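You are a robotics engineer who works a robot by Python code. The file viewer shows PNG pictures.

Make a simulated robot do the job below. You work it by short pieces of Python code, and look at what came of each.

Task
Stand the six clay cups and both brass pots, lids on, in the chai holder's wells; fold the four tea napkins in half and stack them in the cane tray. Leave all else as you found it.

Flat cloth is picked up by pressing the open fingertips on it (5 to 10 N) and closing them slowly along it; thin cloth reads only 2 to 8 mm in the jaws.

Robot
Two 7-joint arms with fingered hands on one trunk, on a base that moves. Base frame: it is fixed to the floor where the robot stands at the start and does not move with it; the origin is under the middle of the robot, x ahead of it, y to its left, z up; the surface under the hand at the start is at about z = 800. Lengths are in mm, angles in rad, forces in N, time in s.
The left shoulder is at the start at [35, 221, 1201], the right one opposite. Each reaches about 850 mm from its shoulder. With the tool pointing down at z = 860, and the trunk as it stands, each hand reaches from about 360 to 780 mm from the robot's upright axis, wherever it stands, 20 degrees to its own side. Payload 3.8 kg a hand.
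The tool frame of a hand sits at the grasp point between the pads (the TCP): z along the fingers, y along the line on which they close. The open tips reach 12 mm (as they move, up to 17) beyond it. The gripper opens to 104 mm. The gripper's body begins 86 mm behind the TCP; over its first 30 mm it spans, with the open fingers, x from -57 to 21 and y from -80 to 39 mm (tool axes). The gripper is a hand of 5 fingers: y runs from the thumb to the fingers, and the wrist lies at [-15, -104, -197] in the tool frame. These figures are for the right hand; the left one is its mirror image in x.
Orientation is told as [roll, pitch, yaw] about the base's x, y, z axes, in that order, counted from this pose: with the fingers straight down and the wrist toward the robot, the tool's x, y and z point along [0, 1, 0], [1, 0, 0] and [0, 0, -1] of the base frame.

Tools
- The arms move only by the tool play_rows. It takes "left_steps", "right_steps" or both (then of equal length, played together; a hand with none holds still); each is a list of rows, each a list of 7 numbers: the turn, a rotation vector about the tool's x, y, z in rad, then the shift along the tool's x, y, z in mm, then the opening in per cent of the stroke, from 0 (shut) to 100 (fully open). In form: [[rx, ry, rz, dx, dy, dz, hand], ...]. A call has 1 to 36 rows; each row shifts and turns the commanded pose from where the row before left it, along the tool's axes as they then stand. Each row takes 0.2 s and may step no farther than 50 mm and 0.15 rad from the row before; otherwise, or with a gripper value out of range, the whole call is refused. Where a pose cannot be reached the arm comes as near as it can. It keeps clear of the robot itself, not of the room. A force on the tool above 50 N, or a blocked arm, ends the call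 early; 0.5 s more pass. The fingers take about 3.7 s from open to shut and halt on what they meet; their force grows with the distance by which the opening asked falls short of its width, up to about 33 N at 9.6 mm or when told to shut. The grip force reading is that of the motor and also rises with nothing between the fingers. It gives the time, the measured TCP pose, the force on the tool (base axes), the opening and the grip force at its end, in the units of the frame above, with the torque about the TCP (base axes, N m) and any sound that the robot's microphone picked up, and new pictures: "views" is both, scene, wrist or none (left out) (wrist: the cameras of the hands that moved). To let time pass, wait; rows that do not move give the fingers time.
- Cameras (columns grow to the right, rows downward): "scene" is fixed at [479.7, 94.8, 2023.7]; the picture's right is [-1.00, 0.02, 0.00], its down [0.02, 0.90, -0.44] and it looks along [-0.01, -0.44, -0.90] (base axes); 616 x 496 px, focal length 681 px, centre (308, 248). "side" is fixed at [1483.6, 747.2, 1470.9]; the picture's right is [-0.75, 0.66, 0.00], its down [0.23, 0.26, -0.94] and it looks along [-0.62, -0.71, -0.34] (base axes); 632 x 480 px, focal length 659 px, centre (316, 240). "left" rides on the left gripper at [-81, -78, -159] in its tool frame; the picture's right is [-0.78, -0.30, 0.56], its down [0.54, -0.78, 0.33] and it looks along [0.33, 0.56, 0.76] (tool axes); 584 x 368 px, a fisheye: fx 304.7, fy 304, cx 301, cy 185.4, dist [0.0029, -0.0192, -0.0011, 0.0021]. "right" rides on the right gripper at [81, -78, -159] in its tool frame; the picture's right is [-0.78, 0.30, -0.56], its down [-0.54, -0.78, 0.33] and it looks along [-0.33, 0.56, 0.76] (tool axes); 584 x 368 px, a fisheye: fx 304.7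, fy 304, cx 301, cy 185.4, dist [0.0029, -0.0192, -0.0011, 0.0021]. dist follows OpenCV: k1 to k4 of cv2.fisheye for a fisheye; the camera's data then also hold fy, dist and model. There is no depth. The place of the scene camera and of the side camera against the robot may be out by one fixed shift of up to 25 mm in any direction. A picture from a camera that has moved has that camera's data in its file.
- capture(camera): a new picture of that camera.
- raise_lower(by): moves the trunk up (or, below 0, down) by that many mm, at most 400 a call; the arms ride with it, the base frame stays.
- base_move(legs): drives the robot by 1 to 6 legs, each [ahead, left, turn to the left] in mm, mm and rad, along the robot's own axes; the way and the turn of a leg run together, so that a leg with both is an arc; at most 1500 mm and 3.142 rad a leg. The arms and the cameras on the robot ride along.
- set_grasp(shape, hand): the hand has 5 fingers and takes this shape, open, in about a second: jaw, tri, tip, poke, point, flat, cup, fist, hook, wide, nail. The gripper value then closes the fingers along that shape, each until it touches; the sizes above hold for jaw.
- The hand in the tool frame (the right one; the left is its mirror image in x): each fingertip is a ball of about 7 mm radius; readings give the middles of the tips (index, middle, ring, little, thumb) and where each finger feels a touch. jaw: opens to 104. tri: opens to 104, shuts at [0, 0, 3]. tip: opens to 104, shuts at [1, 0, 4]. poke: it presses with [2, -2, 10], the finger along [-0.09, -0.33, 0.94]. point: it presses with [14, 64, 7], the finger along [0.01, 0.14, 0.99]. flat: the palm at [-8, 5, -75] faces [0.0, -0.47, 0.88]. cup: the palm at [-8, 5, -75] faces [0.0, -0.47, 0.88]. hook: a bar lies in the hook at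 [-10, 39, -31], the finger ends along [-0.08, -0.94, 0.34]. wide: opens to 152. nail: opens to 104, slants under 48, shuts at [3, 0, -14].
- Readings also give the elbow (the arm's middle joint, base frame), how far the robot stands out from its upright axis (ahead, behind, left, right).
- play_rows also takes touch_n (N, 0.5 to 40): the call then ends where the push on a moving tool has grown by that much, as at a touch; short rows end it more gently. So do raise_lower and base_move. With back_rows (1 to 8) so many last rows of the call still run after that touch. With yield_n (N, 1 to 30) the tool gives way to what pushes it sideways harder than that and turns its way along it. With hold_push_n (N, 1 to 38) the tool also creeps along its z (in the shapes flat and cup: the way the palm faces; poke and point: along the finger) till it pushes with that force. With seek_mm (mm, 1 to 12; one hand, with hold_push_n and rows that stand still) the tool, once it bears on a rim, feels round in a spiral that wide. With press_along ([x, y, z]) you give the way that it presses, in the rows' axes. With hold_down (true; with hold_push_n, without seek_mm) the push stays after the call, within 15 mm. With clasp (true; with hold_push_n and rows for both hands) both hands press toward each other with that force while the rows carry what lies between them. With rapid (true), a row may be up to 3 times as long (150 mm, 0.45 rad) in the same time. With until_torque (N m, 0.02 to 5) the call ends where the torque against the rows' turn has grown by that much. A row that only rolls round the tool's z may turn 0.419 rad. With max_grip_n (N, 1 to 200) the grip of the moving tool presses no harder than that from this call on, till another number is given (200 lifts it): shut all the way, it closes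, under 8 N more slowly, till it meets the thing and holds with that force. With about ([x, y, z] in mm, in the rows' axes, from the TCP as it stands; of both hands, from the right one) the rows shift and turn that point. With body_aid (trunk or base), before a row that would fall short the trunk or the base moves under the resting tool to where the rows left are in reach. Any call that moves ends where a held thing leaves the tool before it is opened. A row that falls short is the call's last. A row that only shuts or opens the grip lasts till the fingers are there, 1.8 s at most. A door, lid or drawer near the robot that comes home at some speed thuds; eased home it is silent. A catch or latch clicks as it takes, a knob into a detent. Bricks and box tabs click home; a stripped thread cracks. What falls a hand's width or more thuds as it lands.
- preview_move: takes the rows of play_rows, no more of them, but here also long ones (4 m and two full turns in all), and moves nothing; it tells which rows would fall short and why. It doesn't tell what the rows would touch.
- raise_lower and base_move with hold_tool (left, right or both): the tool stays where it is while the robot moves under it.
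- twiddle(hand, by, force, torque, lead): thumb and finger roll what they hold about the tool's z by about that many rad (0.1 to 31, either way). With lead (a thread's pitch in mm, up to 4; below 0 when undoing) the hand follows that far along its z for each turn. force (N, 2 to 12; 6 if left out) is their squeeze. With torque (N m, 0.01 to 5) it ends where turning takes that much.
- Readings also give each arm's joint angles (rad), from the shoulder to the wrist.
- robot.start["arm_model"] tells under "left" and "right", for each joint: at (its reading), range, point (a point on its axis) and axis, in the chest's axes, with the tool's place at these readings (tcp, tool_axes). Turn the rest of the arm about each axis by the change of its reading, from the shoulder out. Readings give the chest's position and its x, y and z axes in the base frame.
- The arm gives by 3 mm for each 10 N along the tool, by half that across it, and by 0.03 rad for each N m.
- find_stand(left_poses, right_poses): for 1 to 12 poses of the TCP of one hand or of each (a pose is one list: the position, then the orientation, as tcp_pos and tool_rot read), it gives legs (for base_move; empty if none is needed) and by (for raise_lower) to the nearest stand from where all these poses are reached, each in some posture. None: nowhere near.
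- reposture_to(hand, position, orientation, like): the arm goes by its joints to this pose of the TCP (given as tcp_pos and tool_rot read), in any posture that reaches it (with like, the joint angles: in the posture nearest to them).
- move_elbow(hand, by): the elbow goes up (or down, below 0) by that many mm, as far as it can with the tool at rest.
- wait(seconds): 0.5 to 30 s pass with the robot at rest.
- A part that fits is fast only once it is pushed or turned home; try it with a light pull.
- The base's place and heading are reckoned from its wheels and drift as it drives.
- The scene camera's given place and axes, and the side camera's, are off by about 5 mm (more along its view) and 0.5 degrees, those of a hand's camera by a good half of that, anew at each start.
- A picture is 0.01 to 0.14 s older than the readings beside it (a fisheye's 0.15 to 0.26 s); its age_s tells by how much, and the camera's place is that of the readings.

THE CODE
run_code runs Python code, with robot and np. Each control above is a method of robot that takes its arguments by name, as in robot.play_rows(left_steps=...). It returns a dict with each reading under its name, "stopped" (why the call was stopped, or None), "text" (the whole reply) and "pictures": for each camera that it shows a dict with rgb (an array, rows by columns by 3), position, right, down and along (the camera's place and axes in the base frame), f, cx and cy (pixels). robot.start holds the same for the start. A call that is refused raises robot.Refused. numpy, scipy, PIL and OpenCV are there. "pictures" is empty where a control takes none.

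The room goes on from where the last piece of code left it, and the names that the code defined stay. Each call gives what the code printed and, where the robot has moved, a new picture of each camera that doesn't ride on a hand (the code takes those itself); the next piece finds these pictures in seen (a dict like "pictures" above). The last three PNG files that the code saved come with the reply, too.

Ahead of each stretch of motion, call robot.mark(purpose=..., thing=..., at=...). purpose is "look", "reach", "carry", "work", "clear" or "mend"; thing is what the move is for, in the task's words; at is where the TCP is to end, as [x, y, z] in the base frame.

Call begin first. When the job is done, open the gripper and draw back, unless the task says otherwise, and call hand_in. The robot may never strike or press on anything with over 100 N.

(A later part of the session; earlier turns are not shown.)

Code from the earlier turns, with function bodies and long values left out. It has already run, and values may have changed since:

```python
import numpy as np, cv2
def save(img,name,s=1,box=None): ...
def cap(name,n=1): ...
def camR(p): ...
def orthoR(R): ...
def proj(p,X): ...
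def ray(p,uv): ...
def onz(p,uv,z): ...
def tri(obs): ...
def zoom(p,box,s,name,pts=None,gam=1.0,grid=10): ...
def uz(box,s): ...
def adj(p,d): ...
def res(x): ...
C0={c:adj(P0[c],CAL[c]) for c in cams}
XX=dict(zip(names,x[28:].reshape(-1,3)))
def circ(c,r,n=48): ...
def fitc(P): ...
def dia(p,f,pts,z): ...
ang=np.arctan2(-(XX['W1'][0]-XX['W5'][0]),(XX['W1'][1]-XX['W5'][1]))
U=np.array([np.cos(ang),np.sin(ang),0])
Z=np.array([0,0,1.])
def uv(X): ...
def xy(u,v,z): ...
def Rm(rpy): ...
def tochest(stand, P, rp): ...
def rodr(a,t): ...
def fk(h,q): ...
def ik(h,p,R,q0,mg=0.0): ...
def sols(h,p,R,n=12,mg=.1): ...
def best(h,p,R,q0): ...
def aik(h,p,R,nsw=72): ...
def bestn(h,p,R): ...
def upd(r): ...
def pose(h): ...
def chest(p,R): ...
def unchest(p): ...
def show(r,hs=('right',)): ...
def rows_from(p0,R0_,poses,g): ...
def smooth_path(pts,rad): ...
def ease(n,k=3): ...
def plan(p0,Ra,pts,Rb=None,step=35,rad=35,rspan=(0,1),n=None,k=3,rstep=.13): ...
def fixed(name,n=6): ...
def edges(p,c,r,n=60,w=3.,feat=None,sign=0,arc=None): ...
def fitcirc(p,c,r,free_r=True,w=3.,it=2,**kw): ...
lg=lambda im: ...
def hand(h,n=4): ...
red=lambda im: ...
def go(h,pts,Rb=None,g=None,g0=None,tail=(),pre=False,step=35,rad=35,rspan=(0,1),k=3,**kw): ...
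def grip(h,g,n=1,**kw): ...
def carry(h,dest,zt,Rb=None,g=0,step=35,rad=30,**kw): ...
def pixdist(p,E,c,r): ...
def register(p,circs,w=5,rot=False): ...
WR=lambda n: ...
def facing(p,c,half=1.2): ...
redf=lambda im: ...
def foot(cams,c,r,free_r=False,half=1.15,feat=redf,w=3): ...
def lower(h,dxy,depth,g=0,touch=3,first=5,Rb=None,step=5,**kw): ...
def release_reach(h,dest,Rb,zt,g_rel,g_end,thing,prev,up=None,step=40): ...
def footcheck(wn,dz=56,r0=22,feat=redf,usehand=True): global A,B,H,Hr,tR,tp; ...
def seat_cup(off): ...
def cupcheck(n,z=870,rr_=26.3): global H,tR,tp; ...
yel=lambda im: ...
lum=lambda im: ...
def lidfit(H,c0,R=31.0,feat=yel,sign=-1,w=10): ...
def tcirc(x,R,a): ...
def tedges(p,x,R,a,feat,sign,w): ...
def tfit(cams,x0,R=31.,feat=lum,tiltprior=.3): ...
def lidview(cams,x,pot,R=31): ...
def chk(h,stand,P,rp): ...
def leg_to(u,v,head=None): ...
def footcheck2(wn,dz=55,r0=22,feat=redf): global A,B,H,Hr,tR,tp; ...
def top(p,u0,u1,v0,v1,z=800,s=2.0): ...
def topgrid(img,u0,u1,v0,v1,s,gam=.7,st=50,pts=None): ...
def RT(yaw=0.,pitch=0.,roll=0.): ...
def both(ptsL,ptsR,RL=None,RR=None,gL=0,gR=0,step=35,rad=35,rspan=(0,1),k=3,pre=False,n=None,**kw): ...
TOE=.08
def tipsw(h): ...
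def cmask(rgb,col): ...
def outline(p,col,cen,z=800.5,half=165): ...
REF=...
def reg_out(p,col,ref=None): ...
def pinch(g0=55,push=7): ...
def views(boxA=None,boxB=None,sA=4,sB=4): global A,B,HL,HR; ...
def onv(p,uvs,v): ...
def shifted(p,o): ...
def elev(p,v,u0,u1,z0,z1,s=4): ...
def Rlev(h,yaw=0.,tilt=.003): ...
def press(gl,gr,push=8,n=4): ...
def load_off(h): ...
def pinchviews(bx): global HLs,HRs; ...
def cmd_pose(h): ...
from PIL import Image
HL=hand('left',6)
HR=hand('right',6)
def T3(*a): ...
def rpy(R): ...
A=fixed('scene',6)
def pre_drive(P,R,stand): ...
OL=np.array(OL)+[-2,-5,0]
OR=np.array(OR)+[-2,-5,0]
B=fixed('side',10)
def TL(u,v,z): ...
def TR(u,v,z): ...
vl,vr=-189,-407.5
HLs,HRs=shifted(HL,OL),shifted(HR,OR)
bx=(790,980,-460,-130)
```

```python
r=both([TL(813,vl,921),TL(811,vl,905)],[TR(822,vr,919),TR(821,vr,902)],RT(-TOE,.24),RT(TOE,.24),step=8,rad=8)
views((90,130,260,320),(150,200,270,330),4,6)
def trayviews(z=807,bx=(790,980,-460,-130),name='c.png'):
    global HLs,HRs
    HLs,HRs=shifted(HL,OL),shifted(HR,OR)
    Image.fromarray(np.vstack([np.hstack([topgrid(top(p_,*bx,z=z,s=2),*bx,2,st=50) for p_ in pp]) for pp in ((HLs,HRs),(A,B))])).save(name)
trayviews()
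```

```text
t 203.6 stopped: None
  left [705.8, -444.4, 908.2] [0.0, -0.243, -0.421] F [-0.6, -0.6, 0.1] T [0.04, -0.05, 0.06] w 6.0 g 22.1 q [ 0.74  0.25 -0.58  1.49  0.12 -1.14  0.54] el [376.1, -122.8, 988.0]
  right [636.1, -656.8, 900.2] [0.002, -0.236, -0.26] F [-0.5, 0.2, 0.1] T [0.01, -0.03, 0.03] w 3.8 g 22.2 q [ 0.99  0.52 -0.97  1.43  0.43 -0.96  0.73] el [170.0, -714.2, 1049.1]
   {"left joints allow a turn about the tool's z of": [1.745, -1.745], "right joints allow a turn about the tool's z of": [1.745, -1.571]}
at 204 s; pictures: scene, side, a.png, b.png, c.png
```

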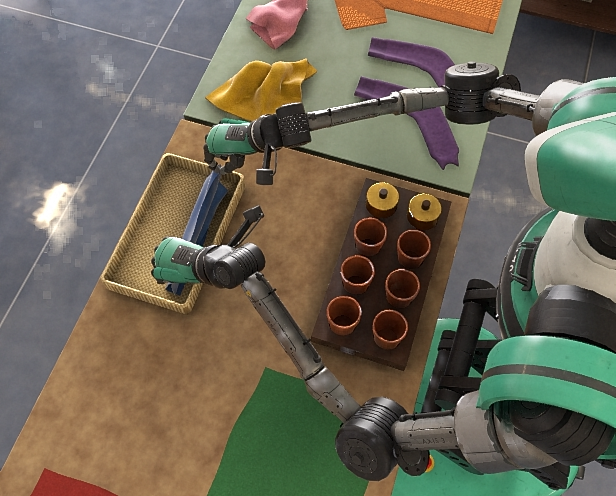

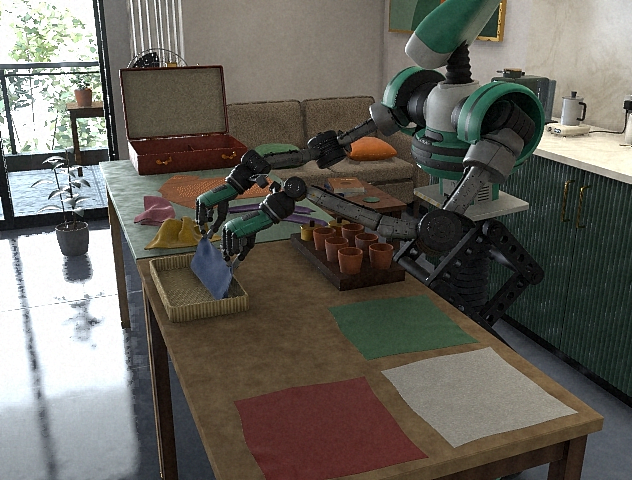

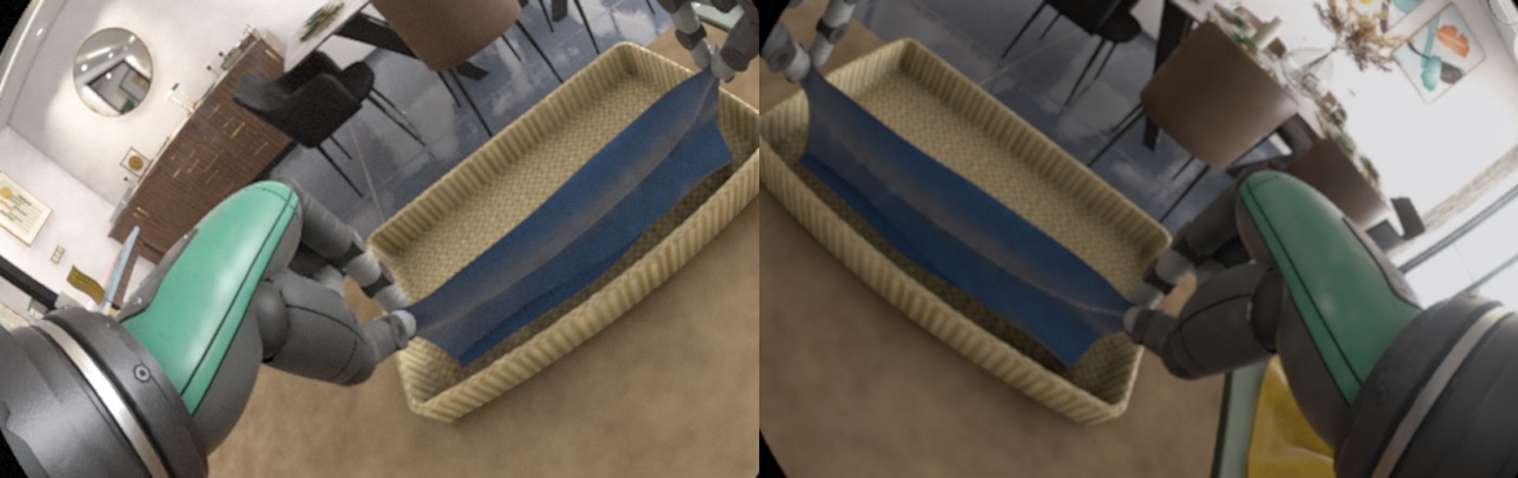

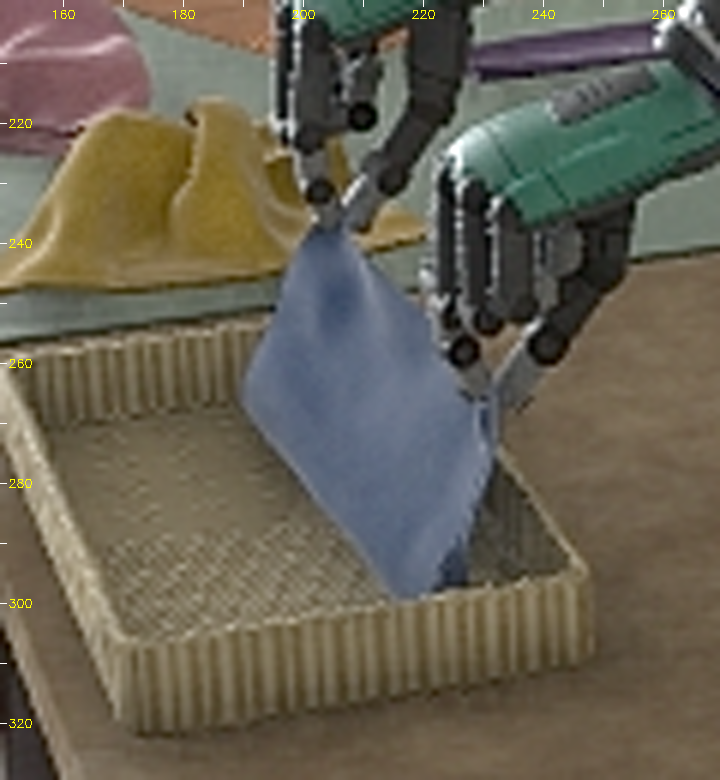

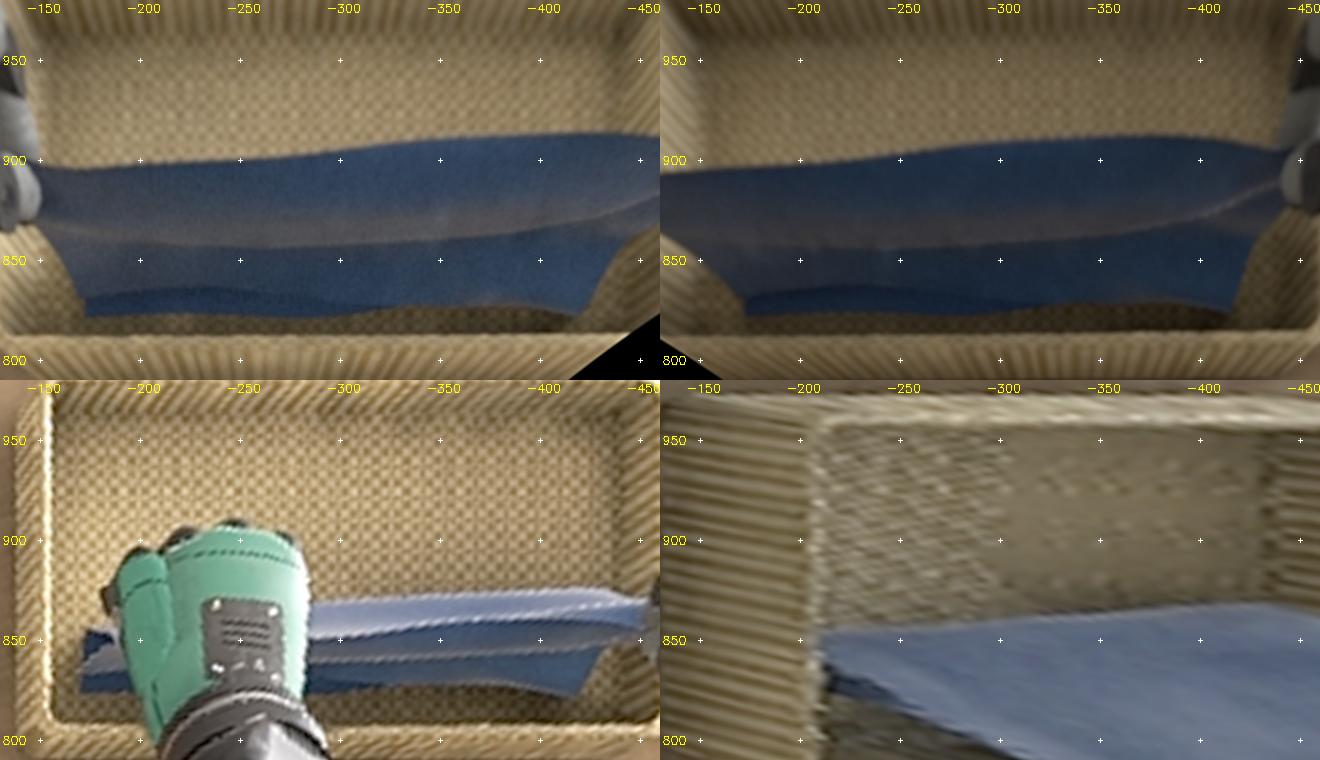

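```python
a=([TL(850,vl,897),TL(895,vl,853),TL(921,vl,827)],[TR(850,vr,890),TR(890,vr,850),TR(914,vr,826)],RT(-TOE,.5),RT(TOE,.5))
print(both(*a,step=12,rad=10,pre=True))
r=both(*a,step=12,rad=10)
views((90,130,260,320),(150,200,270,330),4,6); trayviews()
```

```text
(14, 'every row is in reach\nleft fingertips at the last pose, as now bent (base frame): [[815.0, -485.0, 832.0], [785.0, -461.0, 882.0], [787.0, -443.0, 887.0], [788.0, -431.0, 890.0], [803.0, -479.0, 826.0]]\nright fingertips at the last pose, as now bent (base frame): [[731.0, -688.0, 824.0], [694.0, -689.0, 875.0], [684.0, -704.0, 879.0], [677.0, -714.0, 884.0], [720.0, -688.0, 819.0]]')
t 206.9 stopped: None
  left [808.8, -480.5, 831.7] [0.0, -0.494, -0.419] F [-0.5, -0.5, 0.4] T [0.03, -0.02, 0.06] w 6.0 g 22.4 q [ 0.92  0.04 -0.55  0.71 -0.23 -0.41  0.73] el [389.0, -194.0, 1020.0]
  right [724.9, -687.9, 824.4] [0.003, -0.499, -0.267] F [-0.7, 0.2, 1.2] T [0.0, 0.06, 0.0] w 3.5 g 21.9 q [ 1.    0.2  -0.93  0.73 -0.04 -0.35  0.93] el [223.1, -639.1, 1034.0]
   {"left joints allow a turn about the tool's z of": [0.175, -0.698], "right joints allow a turn about the tool's z of": [0.873, -0.175]}
at 207 s; pictures: scene, side, a.png, b.png, c.png
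```

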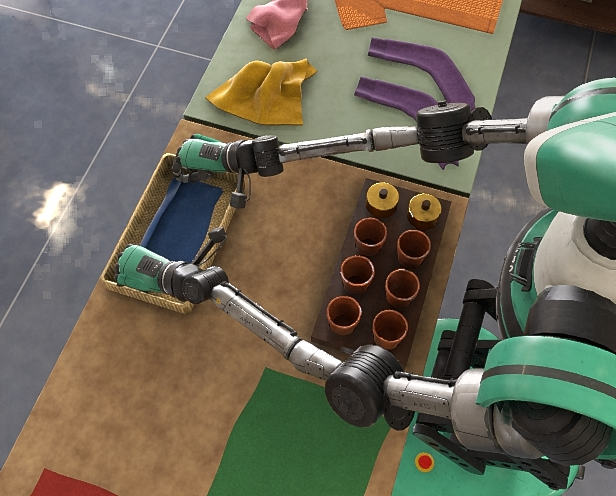

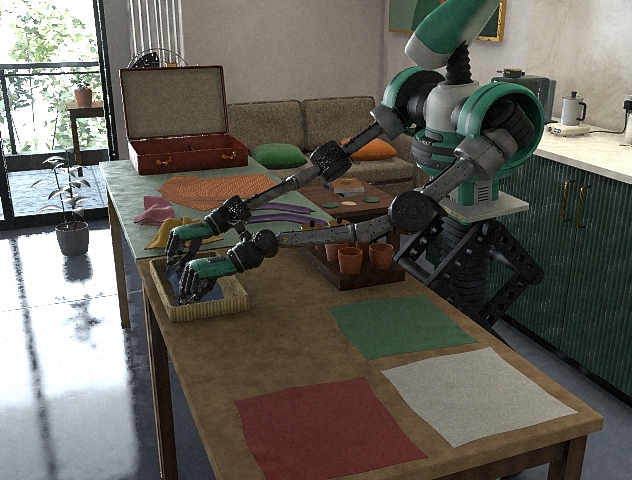

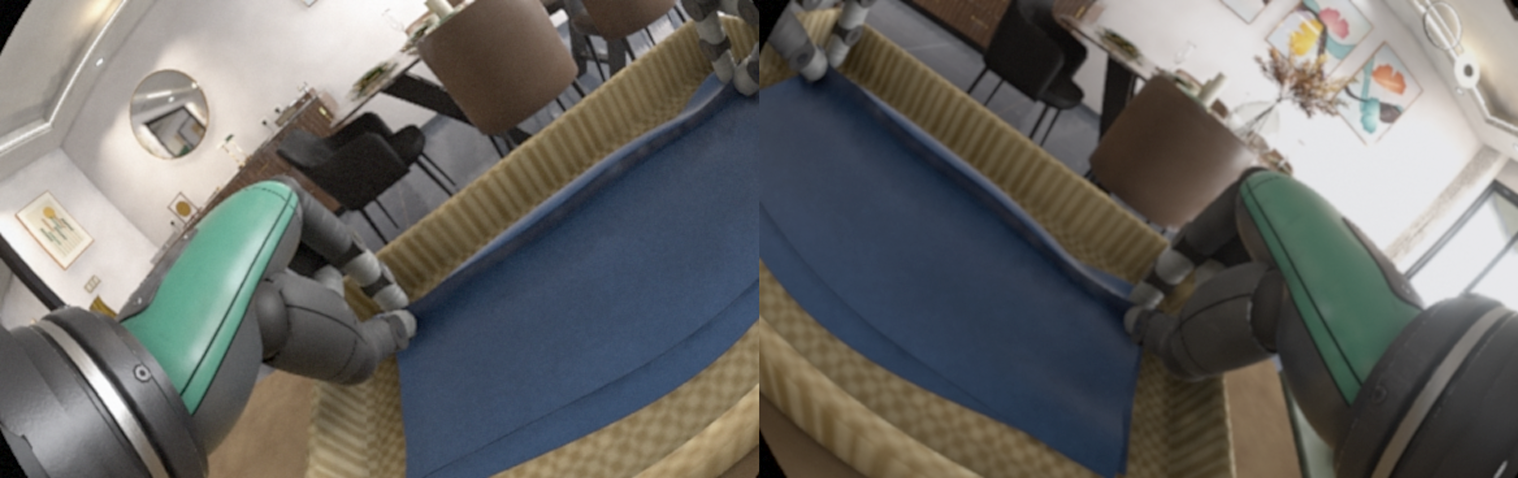

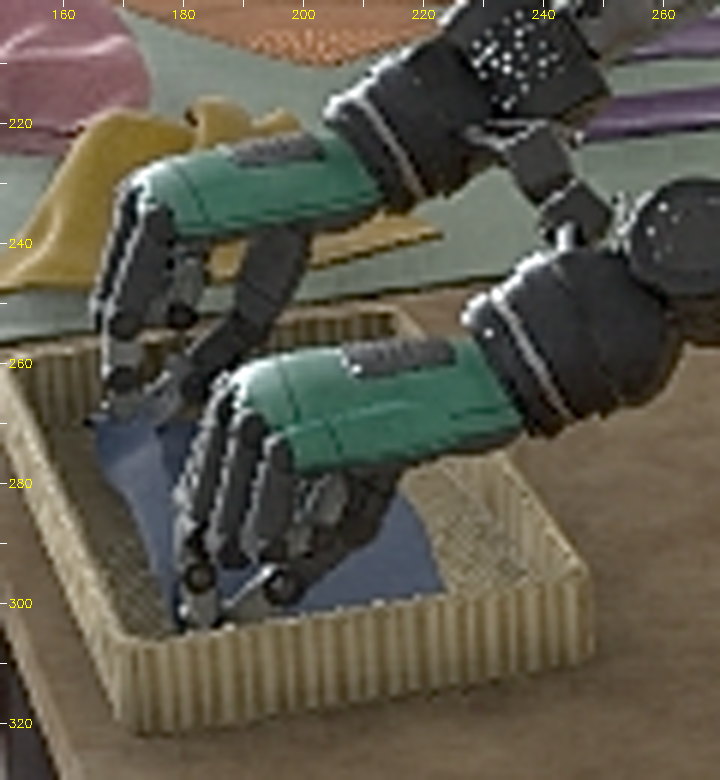

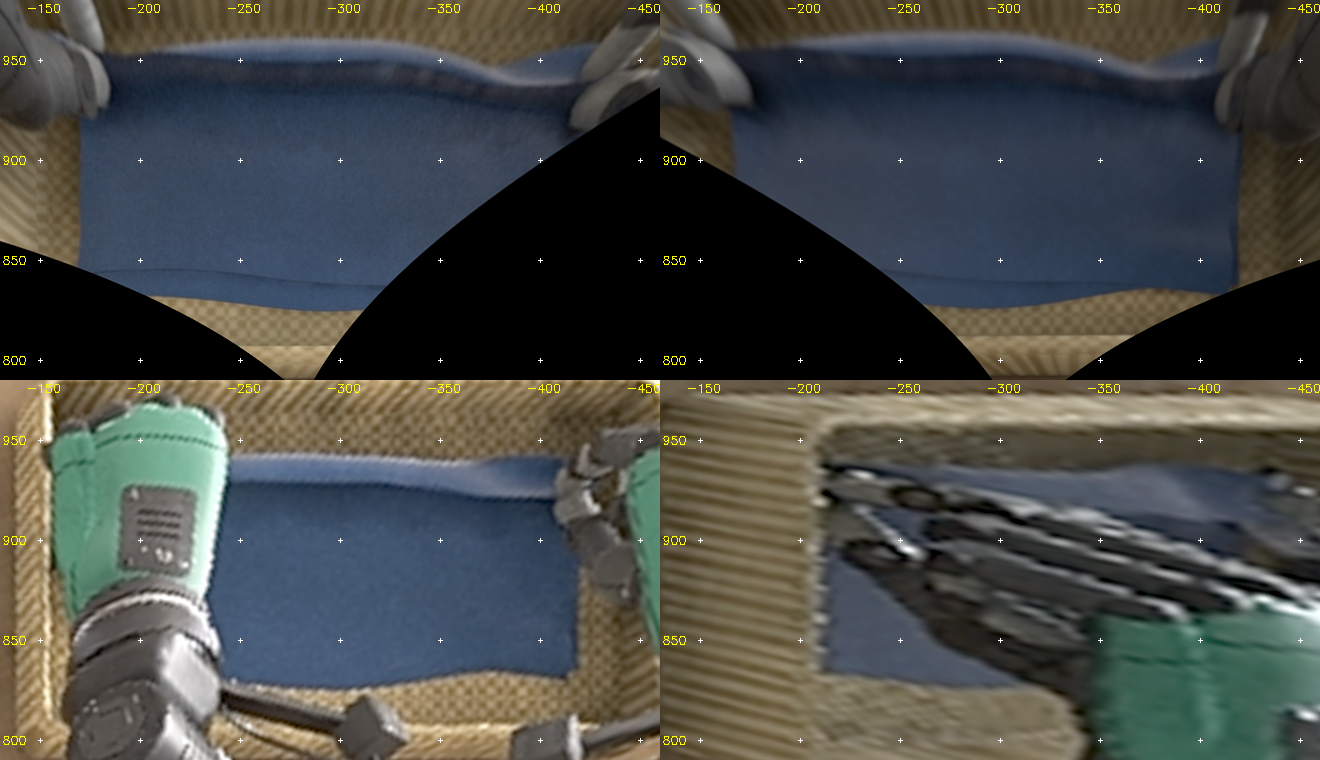

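```python
robot.mark(purpose='clear',thing='blue tea napkin',at=[float(x) for x in xy(900,-296,880)])
pl,Rl=pose('left'); pr,Rr=pose('right')
def rel_rows(h,dz,gs,du=None):
    p,R=pose(h); du=[0]*len(dz) if du is None else du
    return [[0,0,0]+list(map(float,R.T@(z_*Z+u_*U)))+[float(g)] for z_,u_,g in zip(dz,du,gs)]
dz=[0,1,1.5,2,2,6,12,15,15]; gs=[28]*9; du=[0,0,0,0,0,0,-2,-5,-10]
r=upd(robot.play_rows(left_steps=rel_rows('left',dz,gs,du),right_steps=rel_rows('right',dz,gs,du))); show(r,('left','right'))
views((90,130,260,320),(150,200,270,330),4,6); trayviews()
```

```text
t 210.1 stopped: None
  left [791.7, -473.7, 885.4] [0.002, -0.494, -0.419] F [-0.7, -0.3, 0.0] T [0.0, -0.08, 0.04] w 30.0 g 0.1 q [ 0.85  0.15 -0.59  1.06 -0.1  -0.64  0.66] el [387.1, -160.2, 1006.0]
  right [708.9, -683.1, 879.0] [0.002, -0.502, -0.26] F [-0.5, 0.4, 0.5] T [-0.03, 0.03, -0.03] w 32.0 g 0.1 q [ 0.97  0.36 -0.94  1.07  0.09 -0.55  0.86] el [198.0, -676.0, 1034.8]
   {"left joints allow a turn about the tool's z of": [0.524, -1.047], "right joints allow a turn about the tool's z of": [1.222, -0.349]}
at 210 s; pictures: scene, side, a.png, b.png, c.png
```

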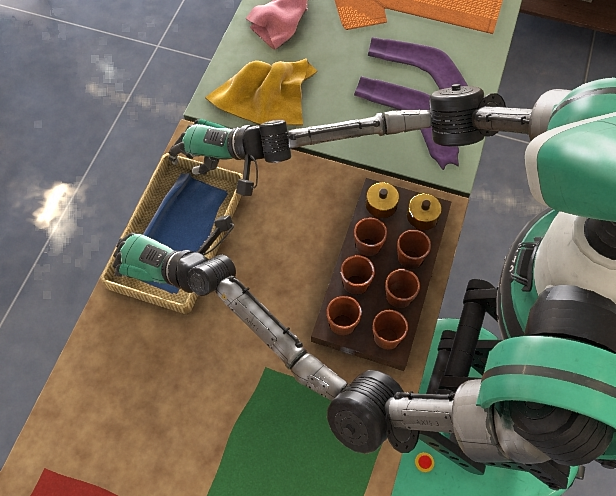

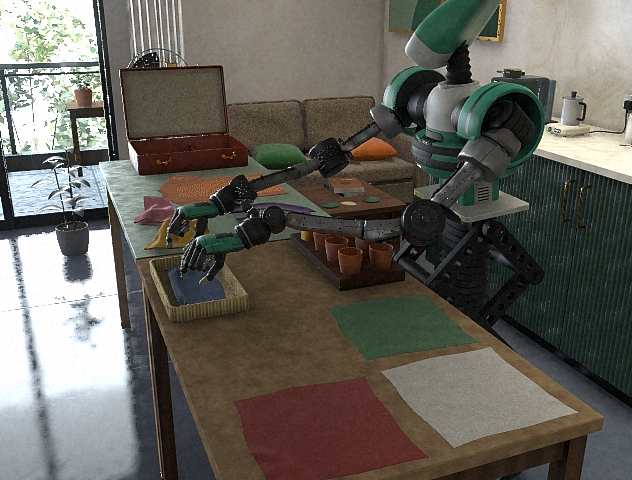

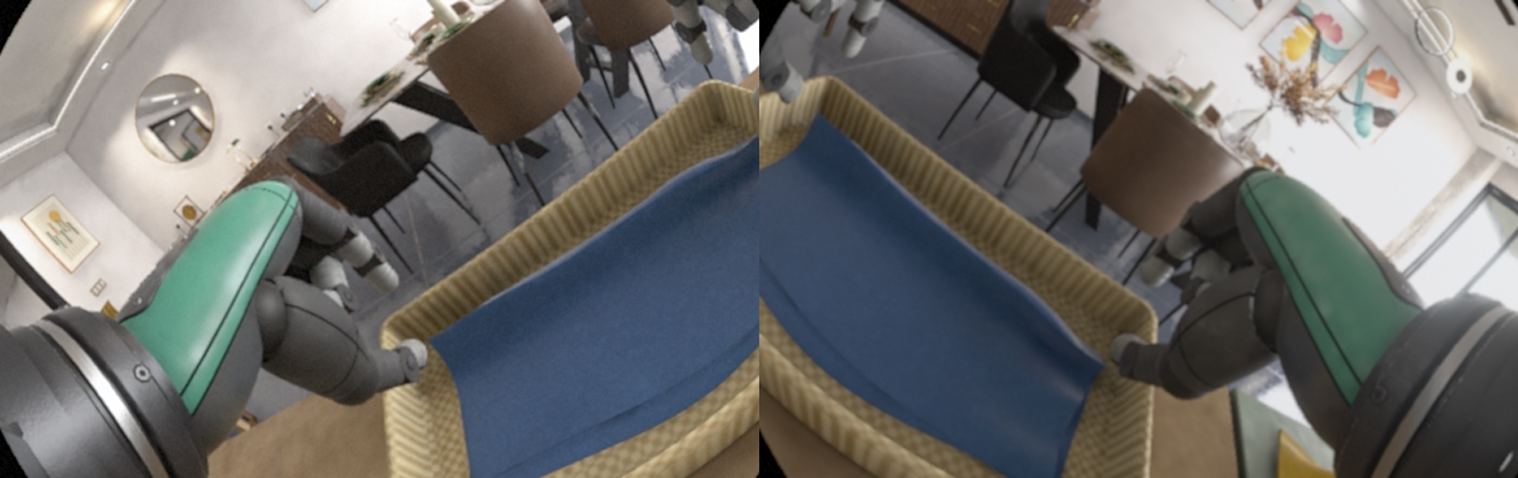

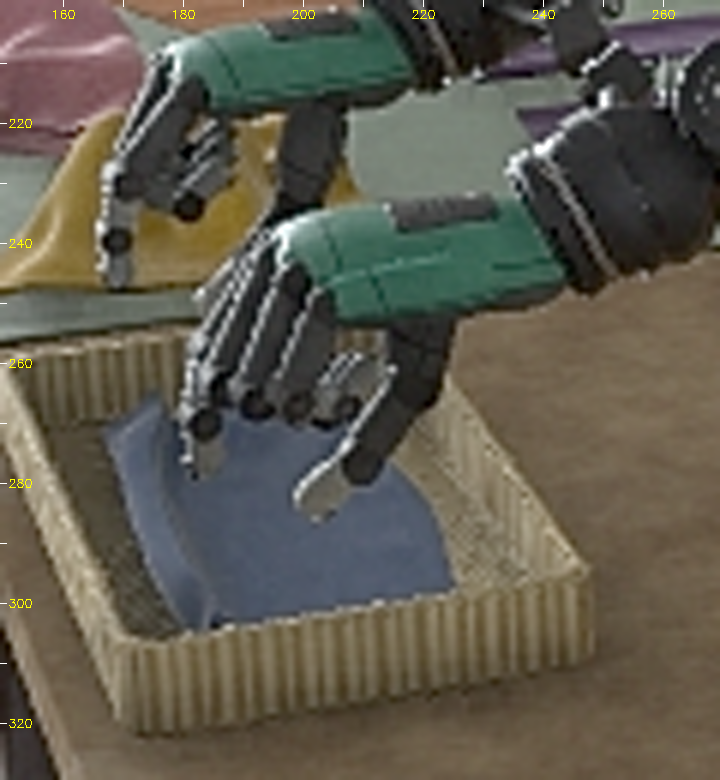

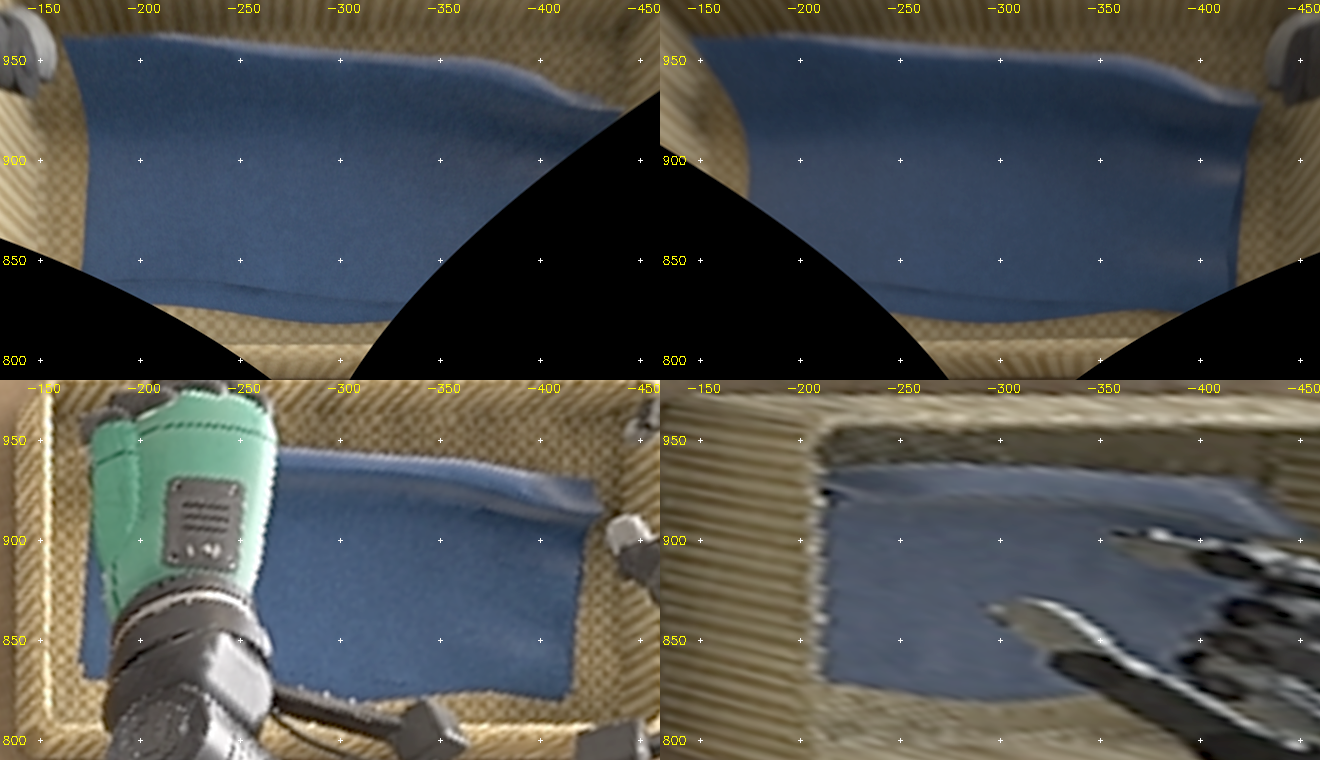

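```python
for nm,a in dict(Ltop=[(HRs,((818-759)/1.3,115/1.3)),(HLs,(431/1.3,343/1.3))],Rtop=[(B,(175.5,264.8)),(HRs,((1103-759)/1.3,366/1.3))]).items():
    r=tri(a); print(nm,r[1], uv(r[0]))
A=fixed('scene',10);B=fixed('side',10)
zoom(A,(130,160,240,280),8,'a.png',gam=.7); zoom(B,(155,250,235,315),12,'b.png',gam=.7)
zoom(HR,(0,60,300,368),3,'c.png',gam=.55)
```

```text
Ltop [array([-0.1,  0.1]), array([-0.1, -0.1])] [ 928.789 -175.773  831.468]
Rtop [array([-0.2, -0.3]), array([-1. ,  0.7])] [ 907.759 -420.129  823.803]
at 210 s; pictures: a.png, b.png, c.png
```

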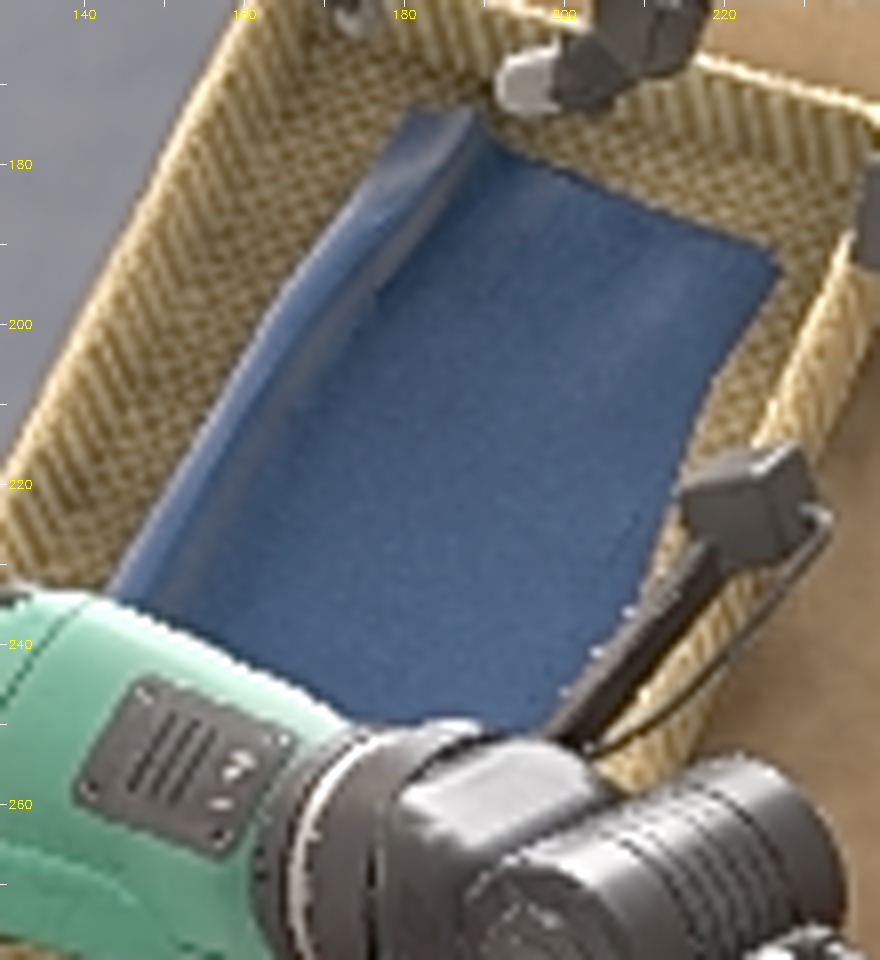

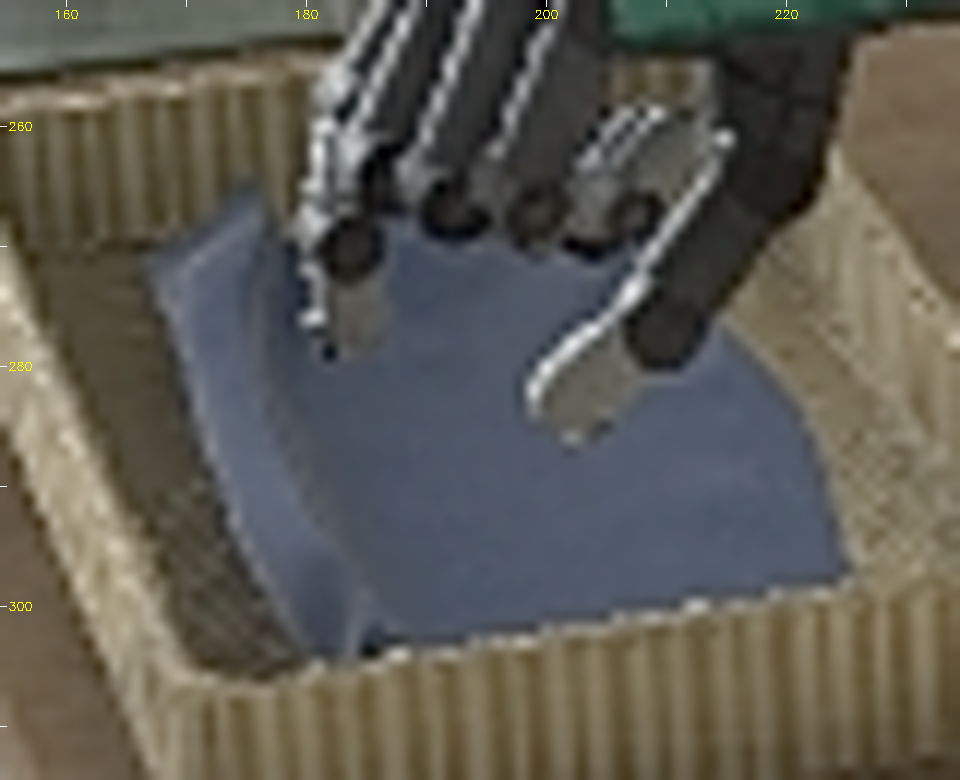

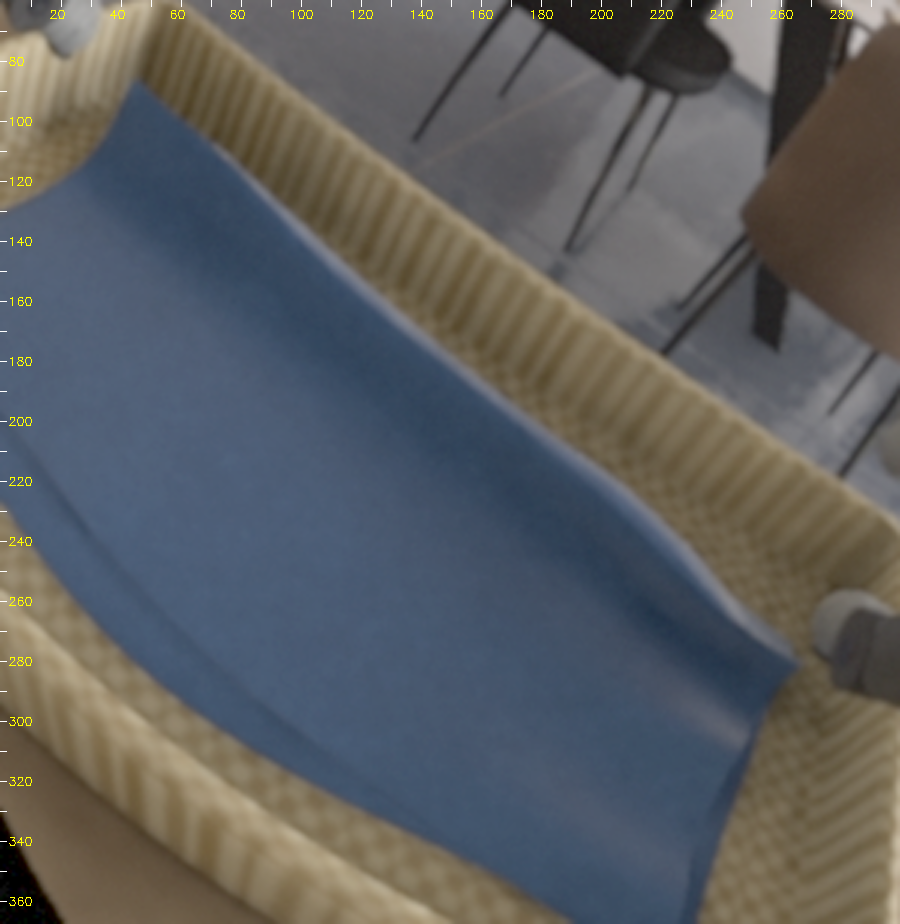

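```python
print({k:np.round(uv(v[0] if isinstance(v,tuple) else v),1) for k,v in XX.items() if k[0] in 'gwr' and len(k)==2})
bx=(330,680,-130,210)
pts=[(514,142),(497,-67)]
Image.fromarray(np.hstack([topgrid(top(p_,*bx,z=800,s=2),*bx,2,pts=pts) for p_ in (C0['scene'],B)])).save('a.png')
g=REF['green']; print(g.min(0),g.max(0))
for v_ in (-70,-40,0,40,80,120,145):
    k=abs(g[:,1]-v_)<1.5; print(v_,np.round([g[k,0].min(),g[k,0].max()],1) if k.any() else None)
for u_ in (480,500,520,540):
    k=abs(g[:,0]-u_)<1.5; print('u',u_,np.round([g[k,1].min(),g[k,1].max()],1) if k.any() else None)
```

```text
{'gA': array([621.1, -91.5, 798.7]), 'gB': array([369.9, -71.8, 798.5]), 'gC': array([387.7, 176. , 798.4]), 'gD': array([638.1, 156.6, 798.7]), 'rA': array([921.1, 197.1, 798.5]), 'rB': array([668.7, 208.1, 798.6]), 'wA': array([633.2, 202.4, 798.9]), 'wB': array([380.5, 201.2, 798.8]), 'wC': array([375.9, 449.5, 798.6])}
[371.5 -90. ] [638. 175.]
-70 [371.5 621.5]
-40 [376.5 624. ]
0 [382.5 632.5]
40 [385.  637.5]
80 [388.5 636. ]
120 [392. 636.]
145 [391.5 636.5]
u 480 [-85. 167.]
u 500 [-87.5 165.5]
u 520 [-89.5 163. ]
u 540 [-89.5 160. ]
at 210 s; pictures: a.png
```

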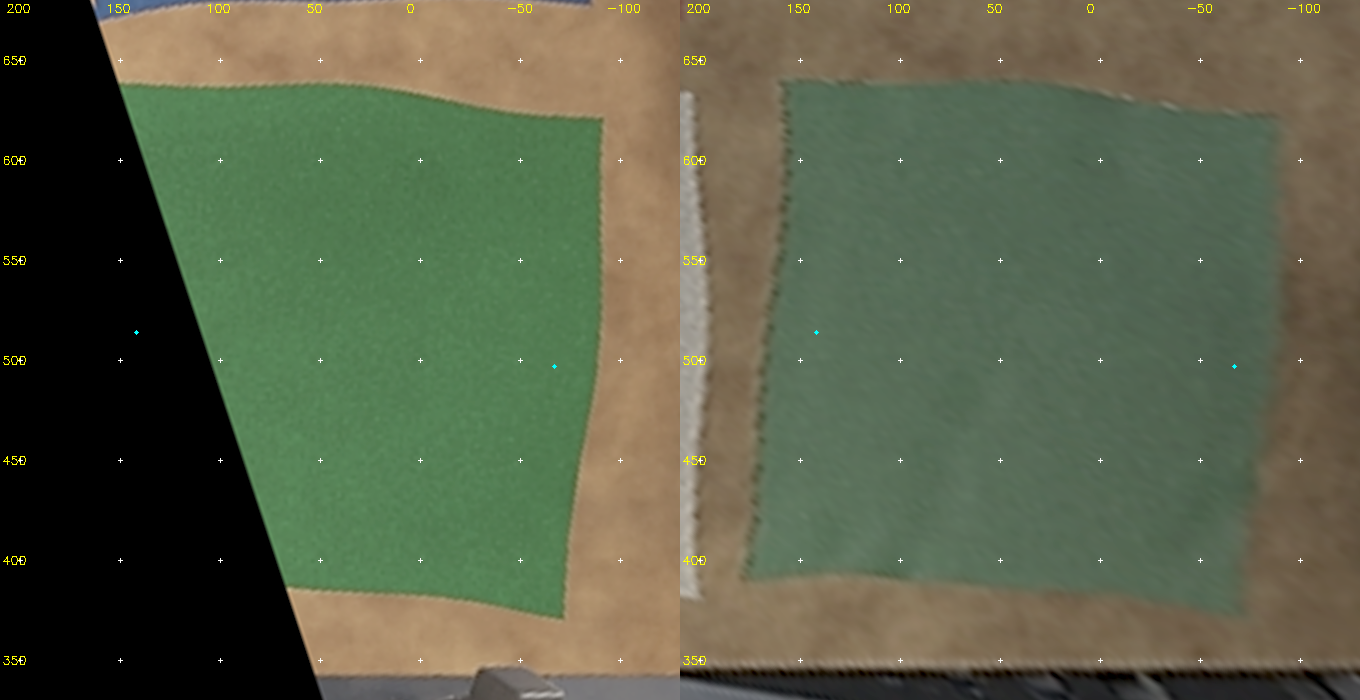

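```python
GS=(90,30,0.0); GL=np.array([528,143.]); GR=np.array([511,-70.]); gy=-0.08
for z in (812,880,945): print(z,chk('left',GS,(*GL,z),[0,0,gy-TOE]),chk('right',GS,(*GR,z),[0,0,gy+TOE]))
pl,Rl=pre_drive(xy(GL[0]+15,GL[1],945),RT(gy-TOE,0),GS); pr,Rr=pre_drive(xy(GR[0]+15,GR[1],945),RT(gy+TOE,0),GS)
print(uv(pl),uv(pr))
ml=xy(uv(pl)[0]+170,uv(pl)[1]-10,950); mr=xy(uv(pr)[0]+180,uv(pr)[1]-15,950)
print(both([ml,pl],[mr,pr],Rl,Rr,60,60,step=40,rad=60,pre=True))
```

```text
812  0.43(q4 2.08 el z 963)  0.39(q4 2.12 el z 1174)
880  0.31(q4 2.20 el z 963)  0.27(q4 2.24 el z 1241)
945  0.24(q4 2.27 el z 965)  0.20(q4 2.31 el z 1306)
[ 612.446 -163.268  945.   ] [ 588.315 -375.579  945.   ]
(11, 'every row is in reach\nleft fingertips at the last pose, as now bent (base frame): [[542.0, -370.0, 941.0], [525.0, -349.0, 992.0], [530.0, -333.0, 1000.0], [535.0, -323.0, 1006.0], [503.0, -347.0, 941.0]]\nright fingertips at the last pose, as now bent (base frame): [[450.0, -558.0, 941.0], [423.0, -556.0, 993.0], [413.0, -570.0, 1000.0], [408.0, -581.0, 1007.0], [408.0, -541.0, 942.0]]')
at 210 s; pictures: scene, side
```

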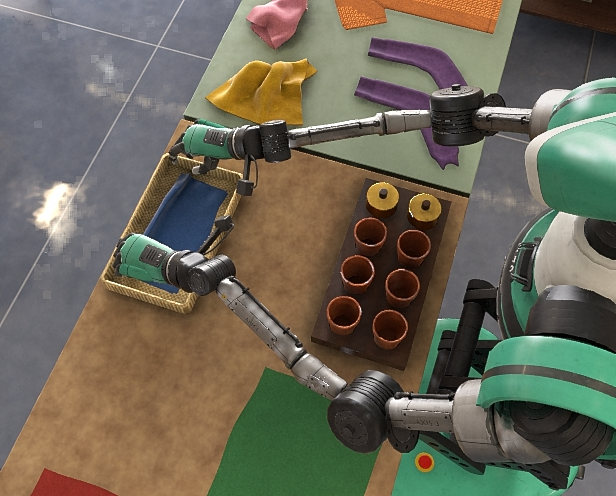

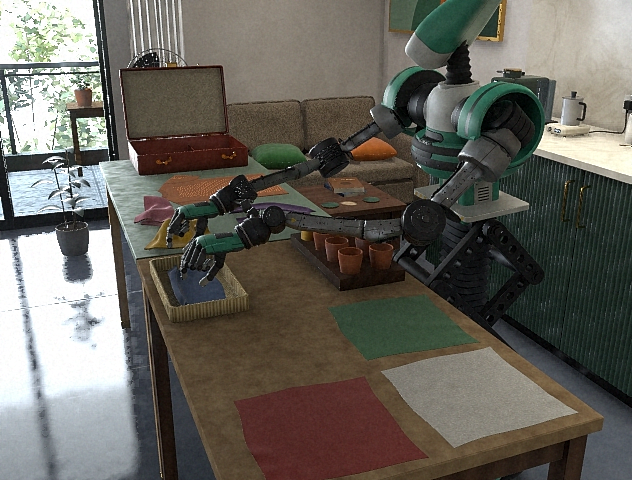

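```python
GS=(70,30,0.0)
pl,Rl=pre_drive(xy(GL[0]+5,GL[1],945),RT(gy-TOE,0),GS); pr,Rr=pre_drive(xy(GR[0]+5,GR[1],945),RT(gy+TOE,0),GS)
ml=xy(uv(pl)[0]+170,uv(pl)[1]-10,950); mr=xy(uv(pr)[0]+180,uv(pr)[1]-15,950)
robot.mark(purpose='reach',thing='green tea napkin',at=[float(x) for x in xy(519,36,812)])
r=both([ml,pl],[mr,pr],Rl,Rr,60,60,step=40,rad=60)
if not r['stopped']:
    Ab=fixed('scene',6); Bb=fixed('side',6)
    r=upd(robot.base_move(legs=[leg_to(GS[0],GS[1],ang+GS[2])])); show(r,('left','right')); print(r['robot x, y, heading'],uv(np.r_[r['robot x, y, heading'][:2],0]))
    print(uv(pose('left')[0]),uv(pose('right')[0]))
views((90,130,260,320),(150,200,270,330),4,6)
for h,p_ in (('left',HL),('right',HR)): print(h,reg_out(p_,'green'))
print(OL,OR)
```

```text
t 213.2 stopped: None
  left [532.7, -361.9, 944.4] [-0.004, -0.007, -0.536] F [-0.5, -0.2, -0.3] T [0.01, -0.08, 0.03] w 60.2 g 0.1 q [ 0.55  0.56 -0.56  2.19  0.42 -1.63  0.63] el [352.0, -24.1, 980.1]
  right [438.4, -553.1, 944.0] [-0.002, 0.0, -0.375] F [-0.4, 0.0, 0.2] T [-0.02, -0.05, -0.01] w 59.8 g 0.0 q [ 0.81  0.71 -0.9   2.23  0.48 -1.67  1.07] el [108.1, -741.9, 1035.2]
   {"left joints allow a turn about the tool's z of": [3.84, -0.698], "right joints allow a turn about the tool's z of": [1.745, -4.014]}
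t 215.8 stopped: None
  left [547.7, -48.6, 944.4] [-0.004, -0.007, -0.508] F [-0.7, -0.3, -0.1] T [0.02, -0.1, 0.04] w 60.2 g 0.0 q [ 0.55  0.56 -0.56  2.19  0.42 -1.63  0.63] el [357.1, 286.0, 980.0]
  right [459.2, -242.2, 943.8] [0.0, 0.0, -0.347] F [-0.2, 0.1, 0.0] T [-0.03, -0.02, -0.01] w 59.8 g 0.0 q [ 0.81  0.71 -0.9   2.23  0.48 -1.67  1.07] el [135.0, -437.9, 1035.0]
[75.9, 3.8, -0.347] [70.274 28.927  0.   ]
[532.49  137.084 944.4  ] [513.719 -74.956 943.8  ]
left (array([-2.241, -2.174, -2.4  ]), 0.26131956431970127, 494)
right (array([1.667, 3.662, 2.082]), 0.3141247489660941, 523)
[-2.3 -5.9 -3.7] [ 1.6 -0.8  1.7]
at 216 s; pictures: scene, side, a.png, b.png, c.png
```

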